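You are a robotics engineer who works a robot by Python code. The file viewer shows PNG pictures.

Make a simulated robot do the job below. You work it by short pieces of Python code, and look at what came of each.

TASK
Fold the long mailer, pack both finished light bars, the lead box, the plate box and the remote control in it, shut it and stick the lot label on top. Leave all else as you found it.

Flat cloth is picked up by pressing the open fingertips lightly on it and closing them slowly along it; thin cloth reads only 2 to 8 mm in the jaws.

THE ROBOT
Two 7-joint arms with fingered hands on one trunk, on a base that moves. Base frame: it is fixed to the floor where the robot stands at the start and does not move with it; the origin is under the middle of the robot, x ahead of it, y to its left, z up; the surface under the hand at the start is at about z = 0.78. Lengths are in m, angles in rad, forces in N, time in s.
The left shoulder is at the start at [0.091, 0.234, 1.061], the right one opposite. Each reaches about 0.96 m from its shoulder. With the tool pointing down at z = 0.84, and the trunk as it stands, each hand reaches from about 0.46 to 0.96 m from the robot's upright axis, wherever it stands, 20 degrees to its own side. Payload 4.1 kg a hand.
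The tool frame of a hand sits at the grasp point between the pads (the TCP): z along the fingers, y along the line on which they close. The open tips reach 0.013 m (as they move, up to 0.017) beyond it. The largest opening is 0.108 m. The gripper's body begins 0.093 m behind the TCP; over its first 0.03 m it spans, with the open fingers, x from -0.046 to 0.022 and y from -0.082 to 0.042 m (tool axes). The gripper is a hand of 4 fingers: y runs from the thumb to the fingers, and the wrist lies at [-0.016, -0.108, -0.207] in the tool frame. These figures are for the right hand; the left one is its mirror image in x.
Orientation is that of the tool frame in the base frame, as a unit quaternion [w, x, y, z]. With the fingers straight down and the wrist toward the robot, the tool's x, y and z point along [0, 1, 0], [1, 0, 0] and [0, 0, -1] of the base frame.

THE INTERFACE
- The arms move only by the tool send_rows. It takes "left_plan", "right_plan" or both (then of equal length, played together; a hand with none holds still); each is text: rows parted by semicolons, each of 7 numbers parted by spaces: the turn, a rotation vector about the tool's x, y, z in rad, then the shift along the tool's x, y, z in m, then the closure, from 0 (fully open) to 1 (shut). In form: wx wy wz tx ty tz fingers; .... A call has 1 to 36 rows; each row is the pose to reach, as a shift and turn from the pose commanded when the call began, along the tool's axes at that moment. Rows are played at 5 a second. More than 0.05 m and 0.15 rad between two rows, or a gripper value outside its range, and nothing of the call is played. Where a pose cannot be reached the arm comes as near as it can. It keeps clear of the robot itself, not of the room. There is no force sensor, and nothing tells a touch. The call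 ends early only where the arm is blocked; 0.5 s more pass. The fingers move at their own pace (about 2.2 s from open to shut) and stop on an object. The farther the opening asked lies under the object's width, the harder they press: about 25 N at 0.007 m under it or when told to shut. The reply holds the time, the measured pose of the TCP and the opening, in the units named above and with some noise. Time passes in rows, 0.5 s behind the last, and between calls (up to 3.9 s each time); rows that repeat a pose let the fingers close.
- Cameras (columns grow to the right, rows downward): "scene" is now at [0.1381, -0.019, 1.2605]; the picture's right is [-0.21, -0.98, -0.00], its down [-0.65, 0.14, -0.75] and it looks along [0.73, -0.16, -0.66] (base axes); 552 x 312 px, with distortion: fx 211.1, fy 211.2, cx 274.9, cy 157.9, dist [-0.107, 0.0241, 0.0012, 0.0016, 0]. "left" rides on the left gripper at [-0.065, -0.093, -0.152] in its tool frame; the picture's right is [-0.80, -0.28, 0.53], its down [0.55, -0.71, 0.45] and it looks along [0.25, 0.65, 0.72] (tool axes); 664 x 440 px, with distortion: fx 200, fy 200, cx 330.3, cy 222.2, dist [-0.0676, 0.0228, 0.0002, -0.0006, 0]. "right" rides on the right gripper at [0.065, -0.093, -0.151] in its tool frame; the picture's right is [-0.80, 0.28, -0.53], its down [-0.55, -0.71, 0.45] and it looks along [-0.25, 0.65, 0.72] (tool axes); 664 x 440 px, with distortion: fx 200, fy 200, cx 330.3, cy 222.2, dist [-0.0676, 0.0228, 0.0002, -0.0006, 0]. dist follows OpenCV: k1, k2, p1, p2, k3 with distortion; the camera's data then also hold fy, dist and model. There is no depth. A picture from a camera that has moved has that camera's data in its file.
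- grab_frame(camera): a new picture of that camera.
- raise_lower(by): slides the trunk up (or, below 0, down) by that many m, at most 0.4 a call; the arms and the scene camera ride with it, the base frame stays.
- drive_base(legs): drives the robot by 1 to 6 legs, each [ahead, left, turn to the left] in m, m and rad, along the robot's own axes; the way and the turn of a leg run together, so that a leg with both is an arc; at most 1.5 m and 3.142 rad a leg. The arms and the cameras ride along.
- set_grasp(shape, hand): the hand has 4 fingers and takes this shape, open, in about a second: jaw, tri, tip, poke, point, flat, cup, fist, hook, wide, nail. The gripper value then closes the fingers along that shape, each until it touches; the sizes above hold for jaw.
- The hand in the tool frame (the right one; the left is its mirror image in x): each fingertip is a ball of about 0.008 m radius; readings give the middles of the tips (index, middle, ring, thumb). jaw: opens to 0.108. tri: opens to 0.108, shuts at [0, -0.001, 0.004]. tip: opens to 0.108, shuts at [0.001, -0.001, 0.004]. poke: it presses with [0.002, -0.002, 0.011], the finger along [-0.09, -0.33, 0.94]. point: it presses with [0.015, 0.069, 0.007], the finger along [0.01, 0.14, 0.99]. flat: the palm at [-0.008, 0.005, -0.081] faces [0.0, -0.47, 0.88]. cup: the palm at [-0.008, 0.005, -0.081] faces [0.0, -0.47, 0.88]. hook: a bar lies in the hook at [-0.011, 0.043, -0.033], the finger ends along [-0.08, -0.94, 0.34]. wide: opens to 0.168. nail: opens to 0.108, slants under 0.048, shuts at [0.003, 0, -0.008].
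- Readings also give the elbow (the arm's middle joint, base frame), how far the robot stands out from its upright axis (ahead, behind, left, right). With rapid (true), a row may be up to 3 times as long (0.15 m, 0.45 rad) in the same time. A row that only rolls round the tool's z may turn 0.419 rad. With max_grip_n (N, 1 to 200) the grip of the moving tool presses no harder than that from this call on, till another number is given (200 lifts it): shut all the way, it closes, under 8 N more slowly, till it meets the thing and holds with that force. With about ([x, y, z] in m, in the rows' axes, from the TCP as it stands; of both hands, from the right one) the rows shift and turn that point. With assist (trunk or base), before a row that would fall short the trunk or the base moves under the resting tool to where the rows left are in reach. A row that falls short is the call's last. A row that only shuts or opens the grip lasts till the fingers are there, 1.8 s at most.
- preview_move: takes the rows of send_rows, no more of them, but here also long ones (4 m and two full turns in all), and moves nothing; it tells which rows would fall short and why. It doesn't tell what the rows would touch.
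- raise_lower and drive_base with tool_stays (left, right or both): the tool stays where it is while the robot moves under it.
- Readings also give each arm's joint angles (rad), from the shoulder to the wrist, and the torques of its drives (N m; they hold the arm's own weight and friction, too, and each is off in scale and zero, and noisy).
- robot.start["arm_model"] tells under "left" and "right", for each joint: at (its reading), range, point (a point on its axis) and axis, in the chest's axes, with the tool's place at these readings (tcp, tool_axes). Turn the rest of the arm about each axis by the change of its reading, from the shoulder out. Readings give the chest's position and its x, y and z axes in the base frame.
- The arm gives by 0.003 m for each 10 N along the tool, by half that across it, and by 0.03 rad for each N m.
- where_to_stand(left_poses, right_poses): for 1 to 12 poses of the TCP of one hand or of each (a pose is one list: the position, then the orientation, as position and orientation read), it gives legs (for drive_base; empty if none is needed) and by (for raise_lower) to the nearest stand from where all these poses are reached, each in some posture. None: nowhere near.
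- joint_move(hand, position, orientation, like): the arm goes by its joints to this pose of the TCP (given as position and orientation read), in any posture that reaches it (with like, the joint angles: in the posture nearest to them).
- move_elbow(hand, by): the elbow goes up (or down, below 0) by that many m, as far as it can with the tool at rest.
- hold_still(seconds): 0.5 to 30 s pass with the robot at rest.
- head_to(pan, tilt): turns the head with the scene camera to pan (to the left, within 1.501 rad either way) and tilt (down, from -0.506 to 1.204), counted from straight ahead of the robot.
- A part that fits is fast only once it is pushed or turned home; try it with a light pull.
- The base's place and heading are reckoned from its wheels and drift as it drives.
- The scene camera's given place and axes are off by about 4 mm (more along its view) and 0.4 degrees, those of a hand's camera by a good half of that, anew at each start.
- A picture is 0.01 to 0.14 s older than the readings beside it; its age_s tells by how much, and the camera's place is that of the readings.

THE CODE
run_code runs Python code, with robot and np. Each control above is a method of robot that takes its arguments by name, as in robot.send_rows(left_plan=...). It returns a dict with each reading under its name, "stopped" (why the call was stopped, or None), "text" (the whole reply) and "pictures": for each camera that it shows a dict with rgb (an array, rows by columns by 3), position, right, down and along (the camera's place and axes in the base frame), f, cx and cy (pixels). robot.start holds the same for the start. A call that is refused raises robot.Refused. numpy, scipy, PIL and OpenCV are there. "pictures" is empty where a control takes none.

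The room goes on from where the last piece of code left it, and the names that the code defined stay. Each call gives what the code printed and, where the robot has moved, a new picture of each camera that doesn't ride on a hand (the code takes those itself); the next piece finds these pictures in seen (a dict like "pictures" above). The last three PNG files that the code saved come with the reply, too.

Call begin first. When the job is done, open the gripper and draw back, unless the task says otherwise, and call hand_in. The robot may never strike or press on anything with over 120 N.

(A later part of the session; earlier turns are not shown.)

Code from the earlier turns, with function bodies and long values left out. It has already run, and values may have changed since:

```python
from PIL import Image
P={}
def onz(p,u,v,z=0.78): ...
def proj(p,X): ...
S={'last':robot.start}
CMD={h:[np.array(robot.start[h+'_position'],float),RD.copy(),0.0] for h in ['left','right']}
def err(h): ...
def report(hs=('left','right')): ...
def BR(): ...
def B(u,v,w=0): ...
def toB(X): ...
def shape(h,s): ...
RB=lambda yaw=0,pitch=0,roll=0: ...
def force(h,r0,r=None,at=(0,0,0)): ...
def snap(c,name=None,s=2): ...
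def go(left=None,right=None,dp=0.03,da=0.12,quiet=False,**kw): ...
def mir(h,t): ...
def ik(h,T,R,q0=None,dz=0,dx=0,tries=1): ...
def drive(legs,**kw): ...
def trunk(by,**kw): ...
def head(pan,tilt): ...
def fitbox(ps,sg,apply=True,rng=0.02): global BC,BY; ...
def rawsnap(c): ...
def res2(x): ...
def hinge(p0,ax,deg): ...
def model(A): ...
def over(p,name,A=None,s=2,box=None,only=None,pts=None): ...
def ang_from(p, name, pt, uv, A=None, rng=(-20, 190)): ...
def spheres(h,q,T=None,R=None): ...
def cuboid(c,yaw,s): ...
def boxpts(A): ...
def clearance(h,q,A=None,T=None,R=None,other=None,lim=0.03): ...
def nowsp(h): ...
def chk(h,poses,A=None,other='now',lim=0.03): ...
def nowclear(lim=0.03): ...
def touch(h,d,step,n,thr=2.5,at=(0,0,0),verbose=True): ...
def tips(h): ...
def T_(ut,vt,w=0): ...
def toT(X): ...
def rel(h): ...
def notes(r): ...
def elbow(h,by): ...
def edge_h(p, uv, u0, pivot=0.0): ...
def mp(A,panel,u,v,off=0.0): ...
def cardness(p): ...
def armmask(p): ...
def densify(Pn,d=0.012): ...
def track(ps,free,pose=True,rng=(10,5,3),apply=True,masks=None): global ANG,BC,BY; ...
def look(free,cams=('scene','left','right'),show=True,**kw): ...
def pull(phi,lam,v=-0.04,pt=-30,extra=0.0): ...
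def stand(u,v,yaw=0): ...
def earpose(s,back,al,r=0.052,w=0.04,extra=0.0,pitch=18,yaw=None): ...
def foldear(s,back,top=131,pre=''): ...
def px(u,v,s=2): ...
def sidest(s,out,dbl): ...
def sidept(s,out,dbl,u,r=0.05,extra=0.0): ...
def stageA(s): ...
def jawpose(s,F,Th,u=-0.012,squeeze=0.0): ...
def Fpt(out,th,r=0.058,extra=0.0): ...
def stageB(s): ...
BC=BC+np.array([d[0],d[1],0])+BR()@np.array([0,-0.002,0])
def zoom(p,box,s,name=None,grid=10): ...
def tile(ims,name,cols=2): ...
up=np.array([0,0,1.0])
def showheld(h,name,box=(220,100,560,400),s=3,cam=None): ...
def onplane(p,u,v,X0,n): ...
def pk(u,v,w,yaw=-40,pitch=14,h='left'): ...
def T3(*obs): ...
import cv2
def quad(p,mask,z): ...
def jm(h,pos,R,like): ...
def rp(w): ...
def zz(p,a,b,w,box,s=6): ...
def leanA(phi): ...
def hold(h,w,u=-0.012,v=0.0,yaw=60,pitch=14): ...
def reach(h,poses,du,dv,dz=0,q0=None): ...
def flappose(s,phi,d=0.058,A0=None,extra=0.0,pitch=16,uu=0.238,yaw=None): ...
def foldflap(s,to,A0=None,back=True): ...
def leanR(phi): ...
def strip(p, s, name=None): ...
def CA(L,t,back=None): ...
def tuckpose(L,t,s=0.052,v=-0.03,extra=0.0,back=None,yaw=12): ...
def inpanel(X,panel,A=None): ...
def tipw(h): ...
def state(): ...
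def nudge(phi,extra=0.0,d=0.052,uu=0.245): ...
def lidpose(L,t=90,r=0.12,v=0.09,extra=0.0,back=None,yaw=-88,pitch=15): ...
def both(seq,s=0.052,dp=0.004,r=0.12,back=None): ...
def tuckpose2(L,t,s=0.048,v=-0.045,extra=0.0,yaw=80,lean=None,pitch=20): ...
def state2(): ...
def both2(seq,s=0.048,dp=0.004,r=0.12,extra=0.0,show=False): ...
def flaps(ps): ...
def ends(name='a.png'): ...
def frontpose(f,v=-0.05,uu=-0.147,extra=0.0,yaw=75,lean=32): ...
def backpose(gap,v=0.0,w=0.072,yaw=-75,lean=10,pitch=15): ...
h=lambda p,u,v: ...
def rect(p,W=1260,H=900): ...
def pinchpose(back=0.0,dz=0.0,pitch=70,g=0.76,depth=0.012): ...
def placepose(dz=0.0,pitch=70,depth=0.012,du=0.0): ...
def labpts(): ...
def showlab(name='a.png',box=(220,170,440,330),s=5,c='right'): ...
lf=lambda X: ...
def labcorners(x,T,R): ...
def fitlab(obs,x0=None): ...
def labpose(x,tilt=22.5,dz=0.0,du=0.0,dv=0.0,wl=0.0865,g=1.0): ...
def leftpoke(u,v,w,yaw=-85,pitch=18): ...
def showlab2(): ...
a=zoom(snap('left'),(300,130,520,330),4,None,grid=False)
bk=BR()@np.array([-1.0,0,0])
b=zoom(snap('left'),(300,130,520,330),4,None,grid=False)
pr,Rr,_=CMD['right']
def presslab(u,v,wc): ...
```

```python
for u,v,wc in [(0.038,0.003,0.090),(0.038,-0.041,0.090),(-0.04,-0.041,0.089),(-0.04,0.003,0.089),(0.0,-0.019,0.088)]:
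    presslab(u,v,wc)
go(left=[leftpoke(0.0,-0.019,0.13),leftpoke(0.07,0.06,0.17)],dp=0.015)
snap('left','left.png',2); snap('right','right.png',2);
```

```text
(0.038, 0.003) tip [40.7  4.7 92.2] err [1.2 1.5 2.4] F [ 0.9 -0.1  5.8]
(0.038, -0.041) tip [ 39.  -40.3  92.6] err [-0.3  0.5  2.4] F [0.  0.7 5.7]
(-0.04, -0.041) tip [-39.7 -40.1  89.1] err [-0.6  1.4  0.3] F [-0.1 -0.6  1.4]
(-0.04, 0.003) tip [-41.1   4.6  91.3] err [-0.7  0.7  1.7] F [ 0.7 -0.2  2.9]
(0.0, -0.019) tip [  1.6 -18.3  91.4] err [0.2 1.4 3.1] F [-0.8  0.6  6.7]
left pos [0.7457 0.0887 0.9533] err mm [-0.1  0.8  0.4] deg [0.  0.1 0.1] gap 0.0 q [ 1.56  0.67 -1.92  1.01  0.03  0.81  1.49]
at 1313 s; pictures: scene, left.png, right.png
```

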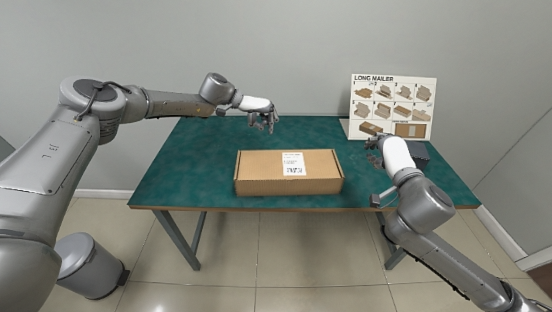

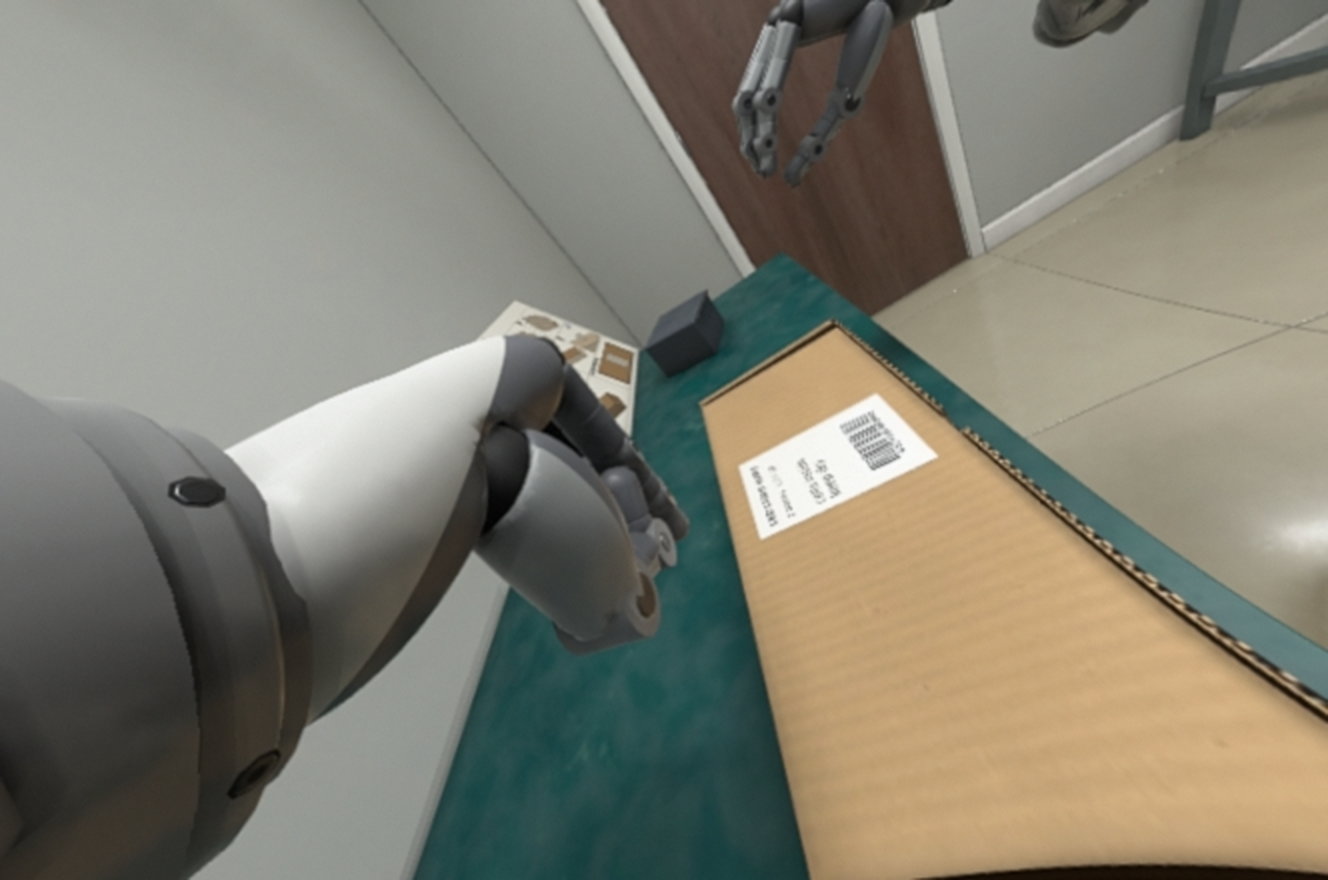

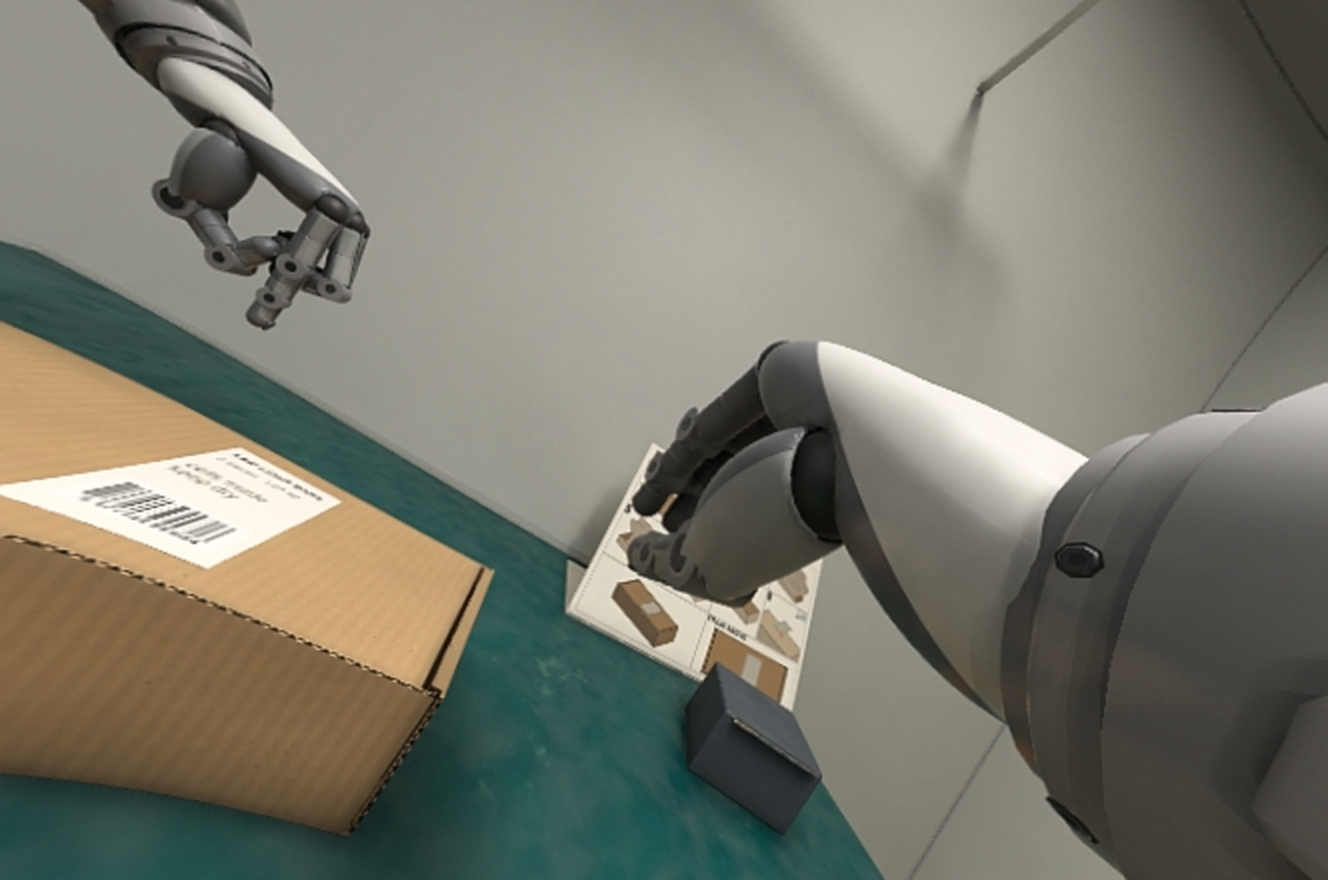

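```python
pl0=P['left']; pr0=P['right']
def labcor(p,pts,w=0.0835): return [np.round(toB(onz(p,u/2-0.25,v/2-0.25,0.78+w))[:2]*1000,1).tolist() for u,v in pts]
print(labcor(pl0,[(738,465),(759,540),(938,456),(877,393)]))
go(left=[leftpoke(0.02,-0.019,0.125),leftpoke(0.02,-0.019,0.099)],dp=0.012,quiet=True); r0=S['last']
go(left=[leftpoke(0.02,-0.019,0.086)]*7,dp=0.002,quiet=True)
print('tip',np.round(tips('left')[0]*1000,1),'err',np.round(err('left')[0]*1000,1),'F',np.round(force('left',r0),1))
go(left=[leftpoke(0.02,-0.019,0.0895)],dp=0.002,quiet=True)
go(left=[leftpoke(0.02,-0.007,0.0895)]*2,dp=0.002,quiet=True)
print('tip',np.round(tips('left')[0]*1000,1),'err',np.round(err('left')[0]*1000,1),'F',np.round(force('left',r0),1))
go(left=[leftpoke(0.02,-0.007,0.11)],dp=0.004,quiet=True)
pr1=snap('right')
a=zoom(pr0,(0,190,260,380),4,None,grid=10); b=zoom(pr1,(0,190,260,380),4,None,grid=10); tile([a,b],'a.png',2)
```

```text
[[58.8, -64.2], [59.6, 14.4], [-56.1, 16.9], [-56.1, -58.2]]
tip [ 20.  -16.2  92.5] err [-1.2  1.6  6.1] F [-1.2  0.5 11.8]
tip [19.7 -5.1 93. ] err [-0.2 -0.9  3. ] F [ 1.3 -1.9  4.3]
at 1322 s; pictures: scene
```

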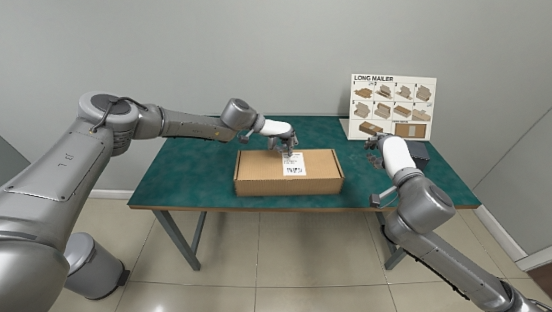

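```python
go(left=[leftpoke(0.02,-0.007,0.13),leftpoke(0.07,0.06,0.17),leftpoke(0.07,0.06,0.17)],dp=0.015)
pl1=snap('left'); pr1=snap('right')
def topview(p,w=0.0835,s=3000):
    U,Vv=np.meshgrid(np.arange(0.11,-0.11,-1/s),np.arange(0.21,-0.21,-1/s),indexing='ij')
    X=BC+np.stack([U,Vv,np.full_like(U,w)],-1).reshape(-1,3)@BR().T
    uv=np.nan_to_num(proj(p,X),nan=-5).reshape(*U.shape,2).astype(np.float32)
    return Image.fromarray(cv2.remap(p['rgb'],uv[...,0],uv[...,1],cv2.INTER_CUBIC))
ims=[topview(p,s=2200) for p in (pl0,pl1,pr0,pr1)]
for im in ims:
    a=np.array(im).astype(int); m=(a[...,2]>170)&(a[...,0]>190); m[:, :250]=0; m[:,750:]=0; m[:80]=0; m[410:]=0
    r=cv2.minAreaRect(np.argwhere(m)[:,::-1].astype(np.float32)); print('centre u,v mm',round((0.11-r[0][1]/2200)*1000,1),round((0.21-r[0][0]/2200)*1000,1),'size',np.round(np.array(r[1])/2.2,1),'ang',round(r[2],1))
tile(ims,'a.png',2)
```

```text
left pos [0.7462 0.0892 0.9531] err mm [0.4 1.3 0.2] deg [-0.1  0.1 -0.2] gap 0.0 q [ 1.55  0.66 -1.9   1.    0.02  0.82  1.49]
centre u,v mm 1.4 -23.1 size [ 78.7 117.2] ang 1.3
centre u,v mm 2.3 -23.1 size [ 79.4 117.4] ang 1.5
centre u,v mm 3.9 -17.2 size [123.7  78.1] ang 88.9
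centre u,v mm 3.9 -17.0 size [123.7  78.3] ang 88.8
at 1324 s; pictures: scene, a.png
```

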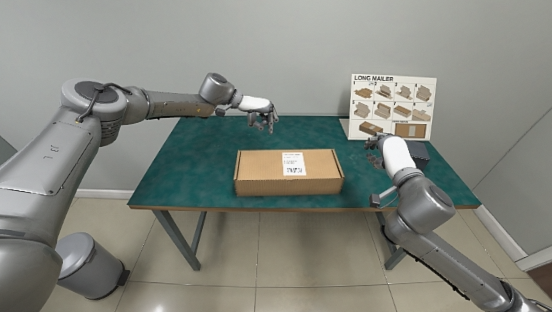

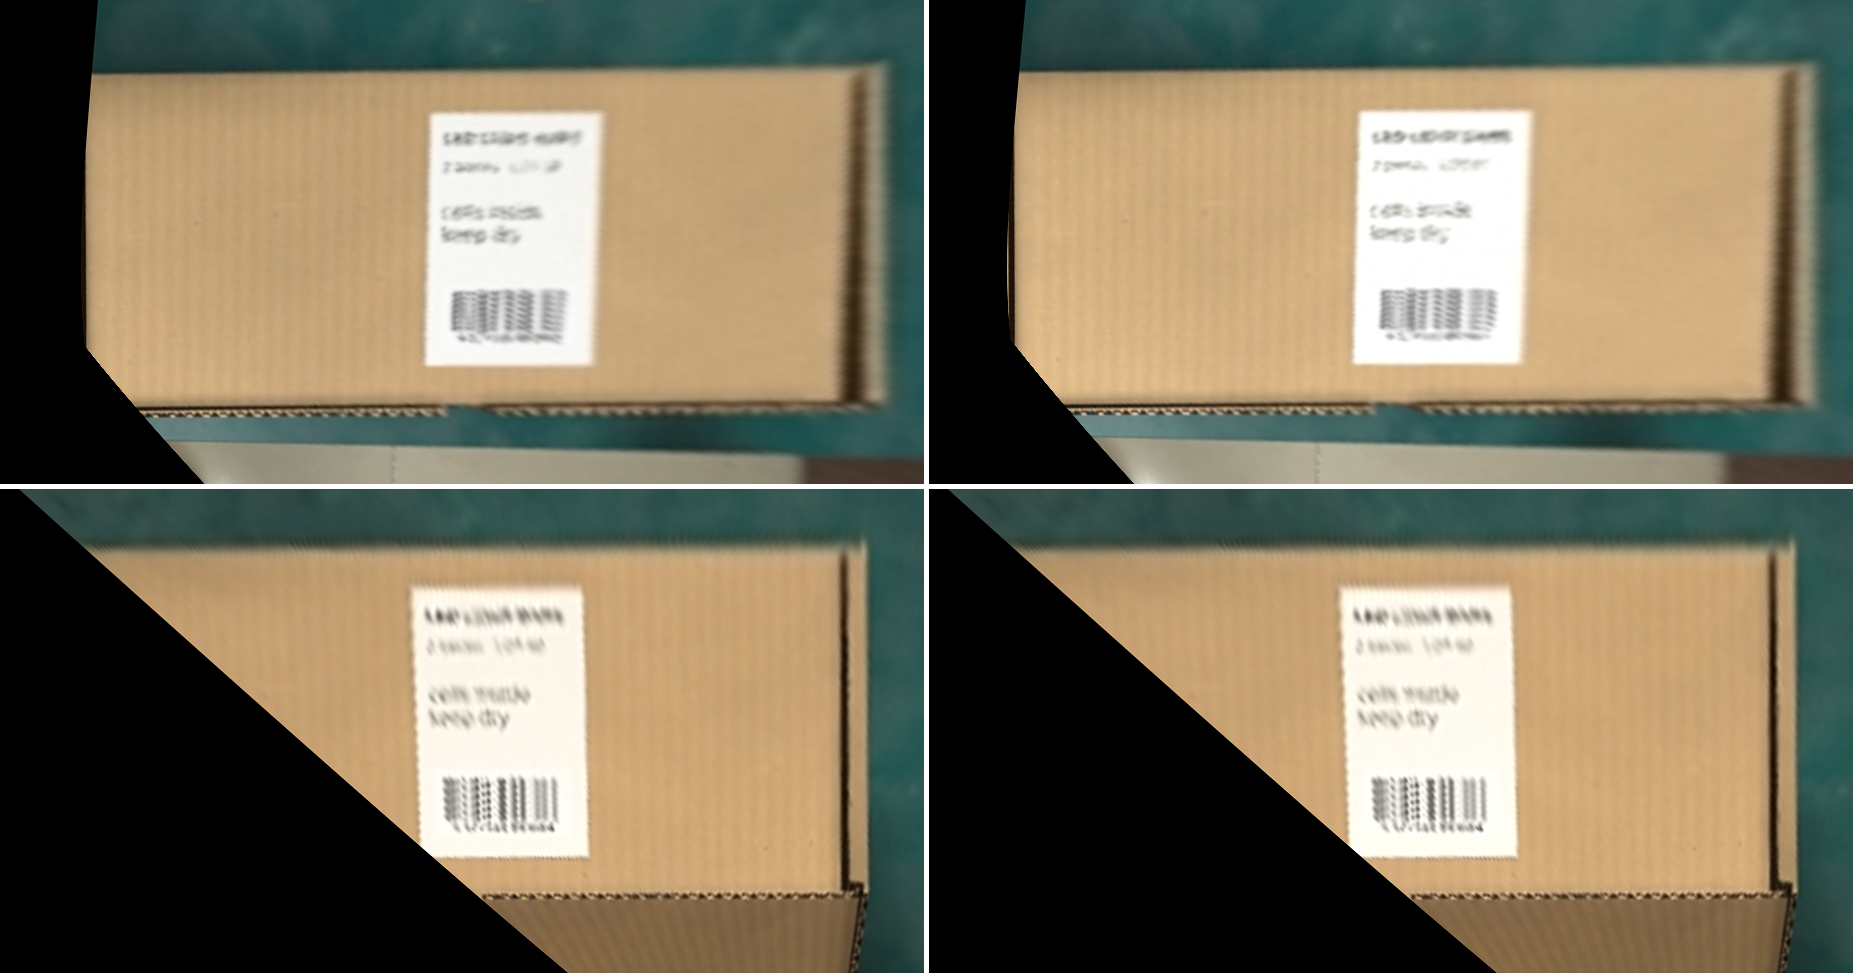

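```python
wl=[(B(-0.05,0.28,0.27),RB(-55,20),None)]; wr=[(B(-0.11,-0.30,0.27),RB(15,35),0.0)]
chk('left',wl,lim=0.08); chk('right',wr,lim=0.08)
go(left=wl,right=wr,dp=0.025,da=0.1,max_grip_n=200)
shape('left','jaw'); shape('right','jaw')
S['last']=robot.hold_still(seconds=30); report(['left','right'])
ps=[snap(c) for c in ('scene','left','right')]
s0=robot.start['pictures']['scene']
a=Image.fromarray(s0['rgb']).resize((1104,624),Image.LANCZOS); b=Image.fromarray(ps[0]['rgb']).resize((1104,624),Image.LANCZOS); tile([a,b],'a.png',1)
snap('left','left.png',2); snap('right','right.png',2);
```

```text
0 ikerr 0.0 margin 0.69 [ 1.5  1.5 -1.7  1.8 -0.5  0.4  2.1] {}
0 ikerr 0.0 margin 0.16 [ 0.   1.4 -0.1  2.4  0.5 -0.6  1. ] {}
left pos [0.6694 0.3286 1.0488] err mm [ 0.2  2.2 -1.2] deg [-0.1 -0.  -0.1] gap 0.0 q [ 1.76  1.48 -2.04  1.9  -0.15  0.3   1.78]
right pos [ 0.4925 -0.2293  1.0491] err mm [-2.   0.6 -0.9] deg [ 0.3  0.2 -0.2] gap 0.1055 q [ 0.01  1.48 -0.16  2.35  0.38 -0.56  1.12]
left pos [0.6693 0.3286 1.0489] err mm [ 0.1  2.2 -1.1] deg [-0.1 -0.  -0.1] gap 0.1075 q [ 1.76  1.48 -2.04  1.9  -0.15  0.3   1.78]
right pos [ 0.4924 -0.2293  1.0492] err mm [-2.1  0.6 -0.8] deg [ 0.3  0.2 -0.2] gap 0.1058 q [ 0.01  1.48 -0.16  2.35  0.38 -0.56  1.12]
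at 1359 s; pictures: scene, a.png, left.png, right.png
```

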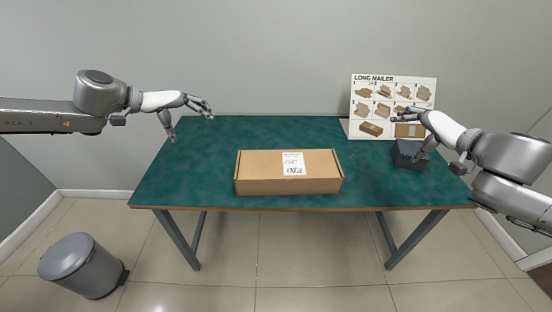

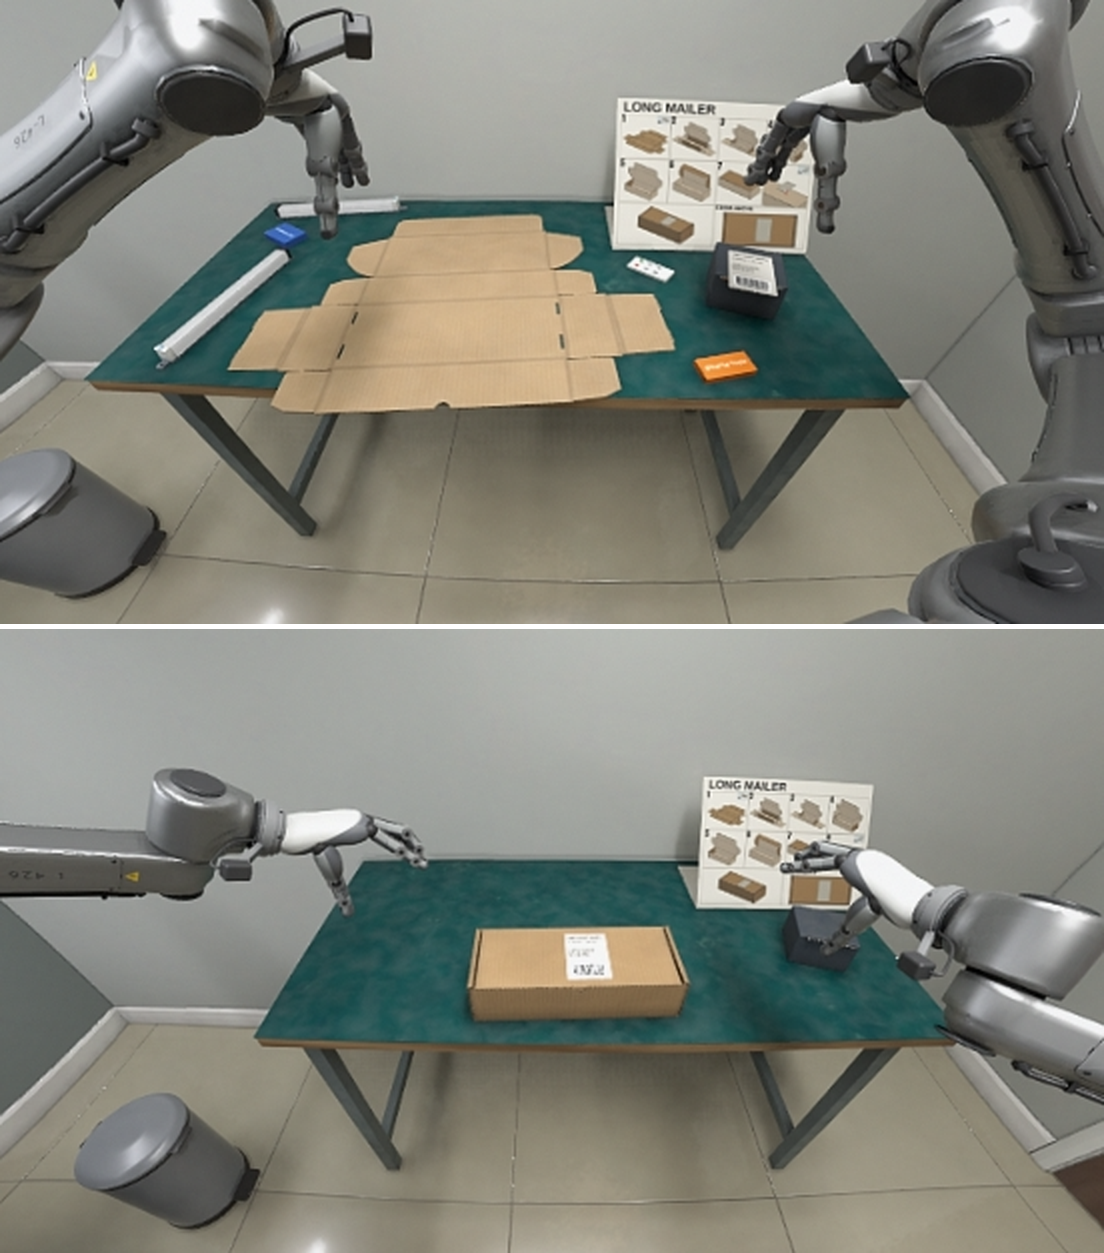

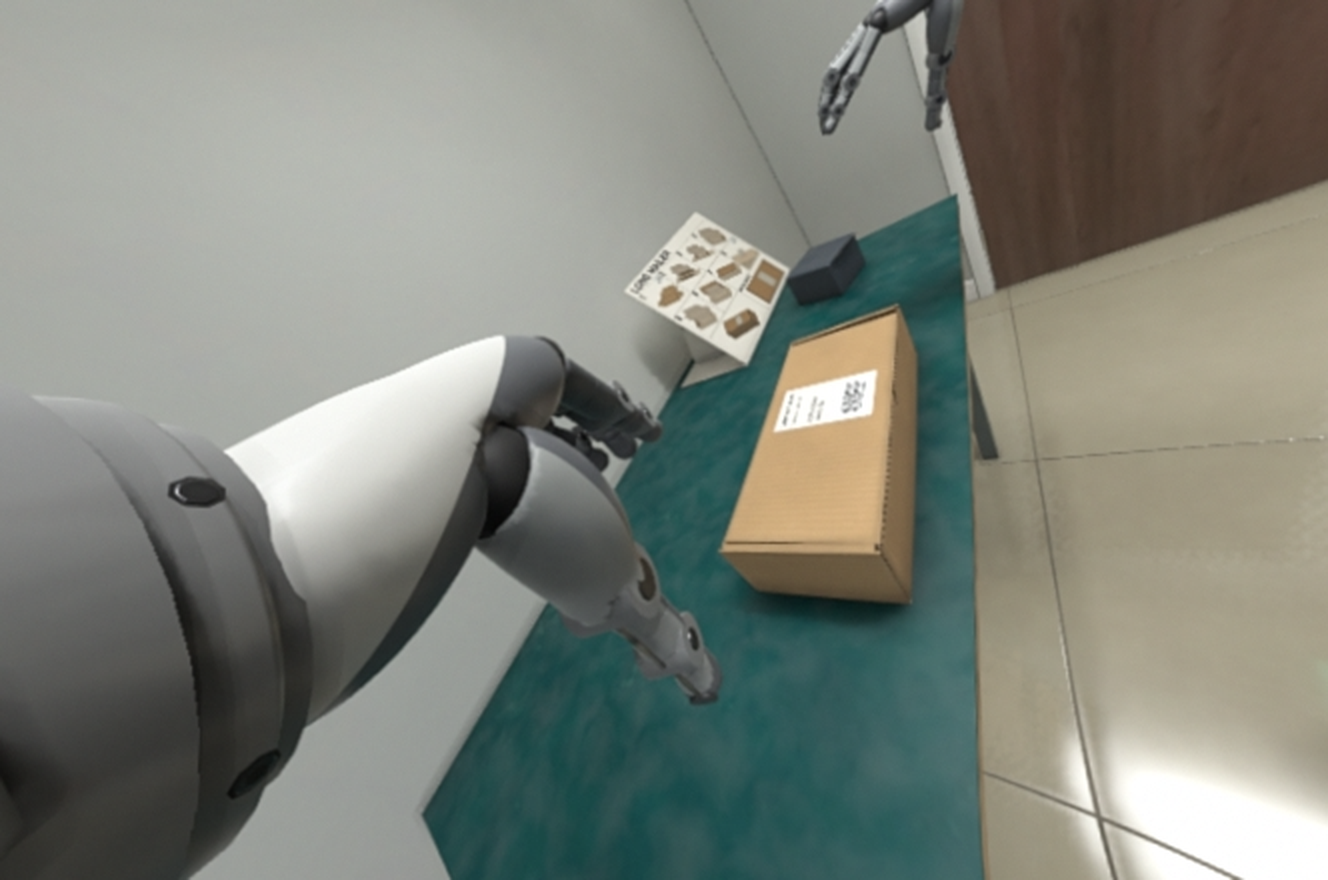

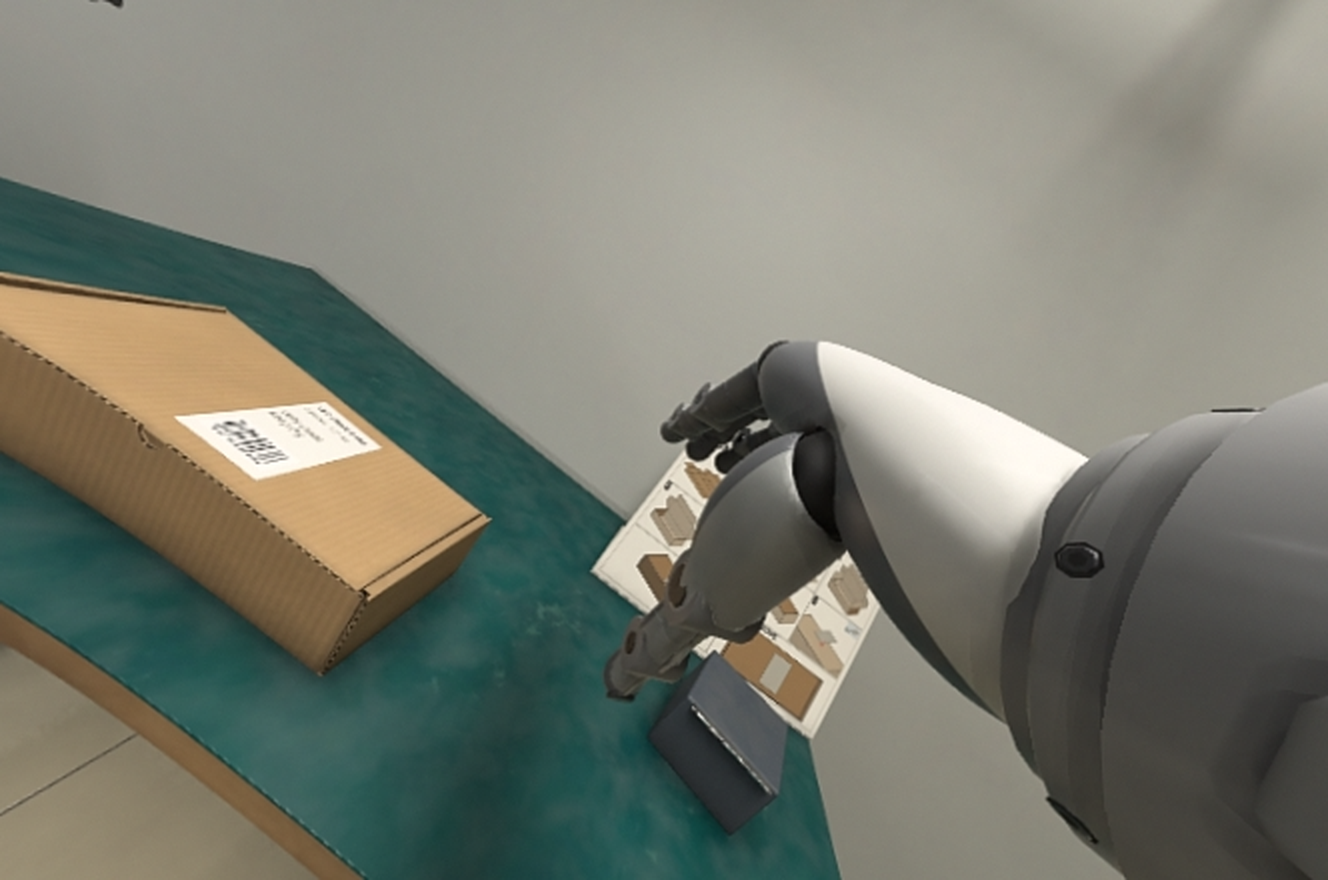

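Request:
hand_in()

```text
Handed in.
```

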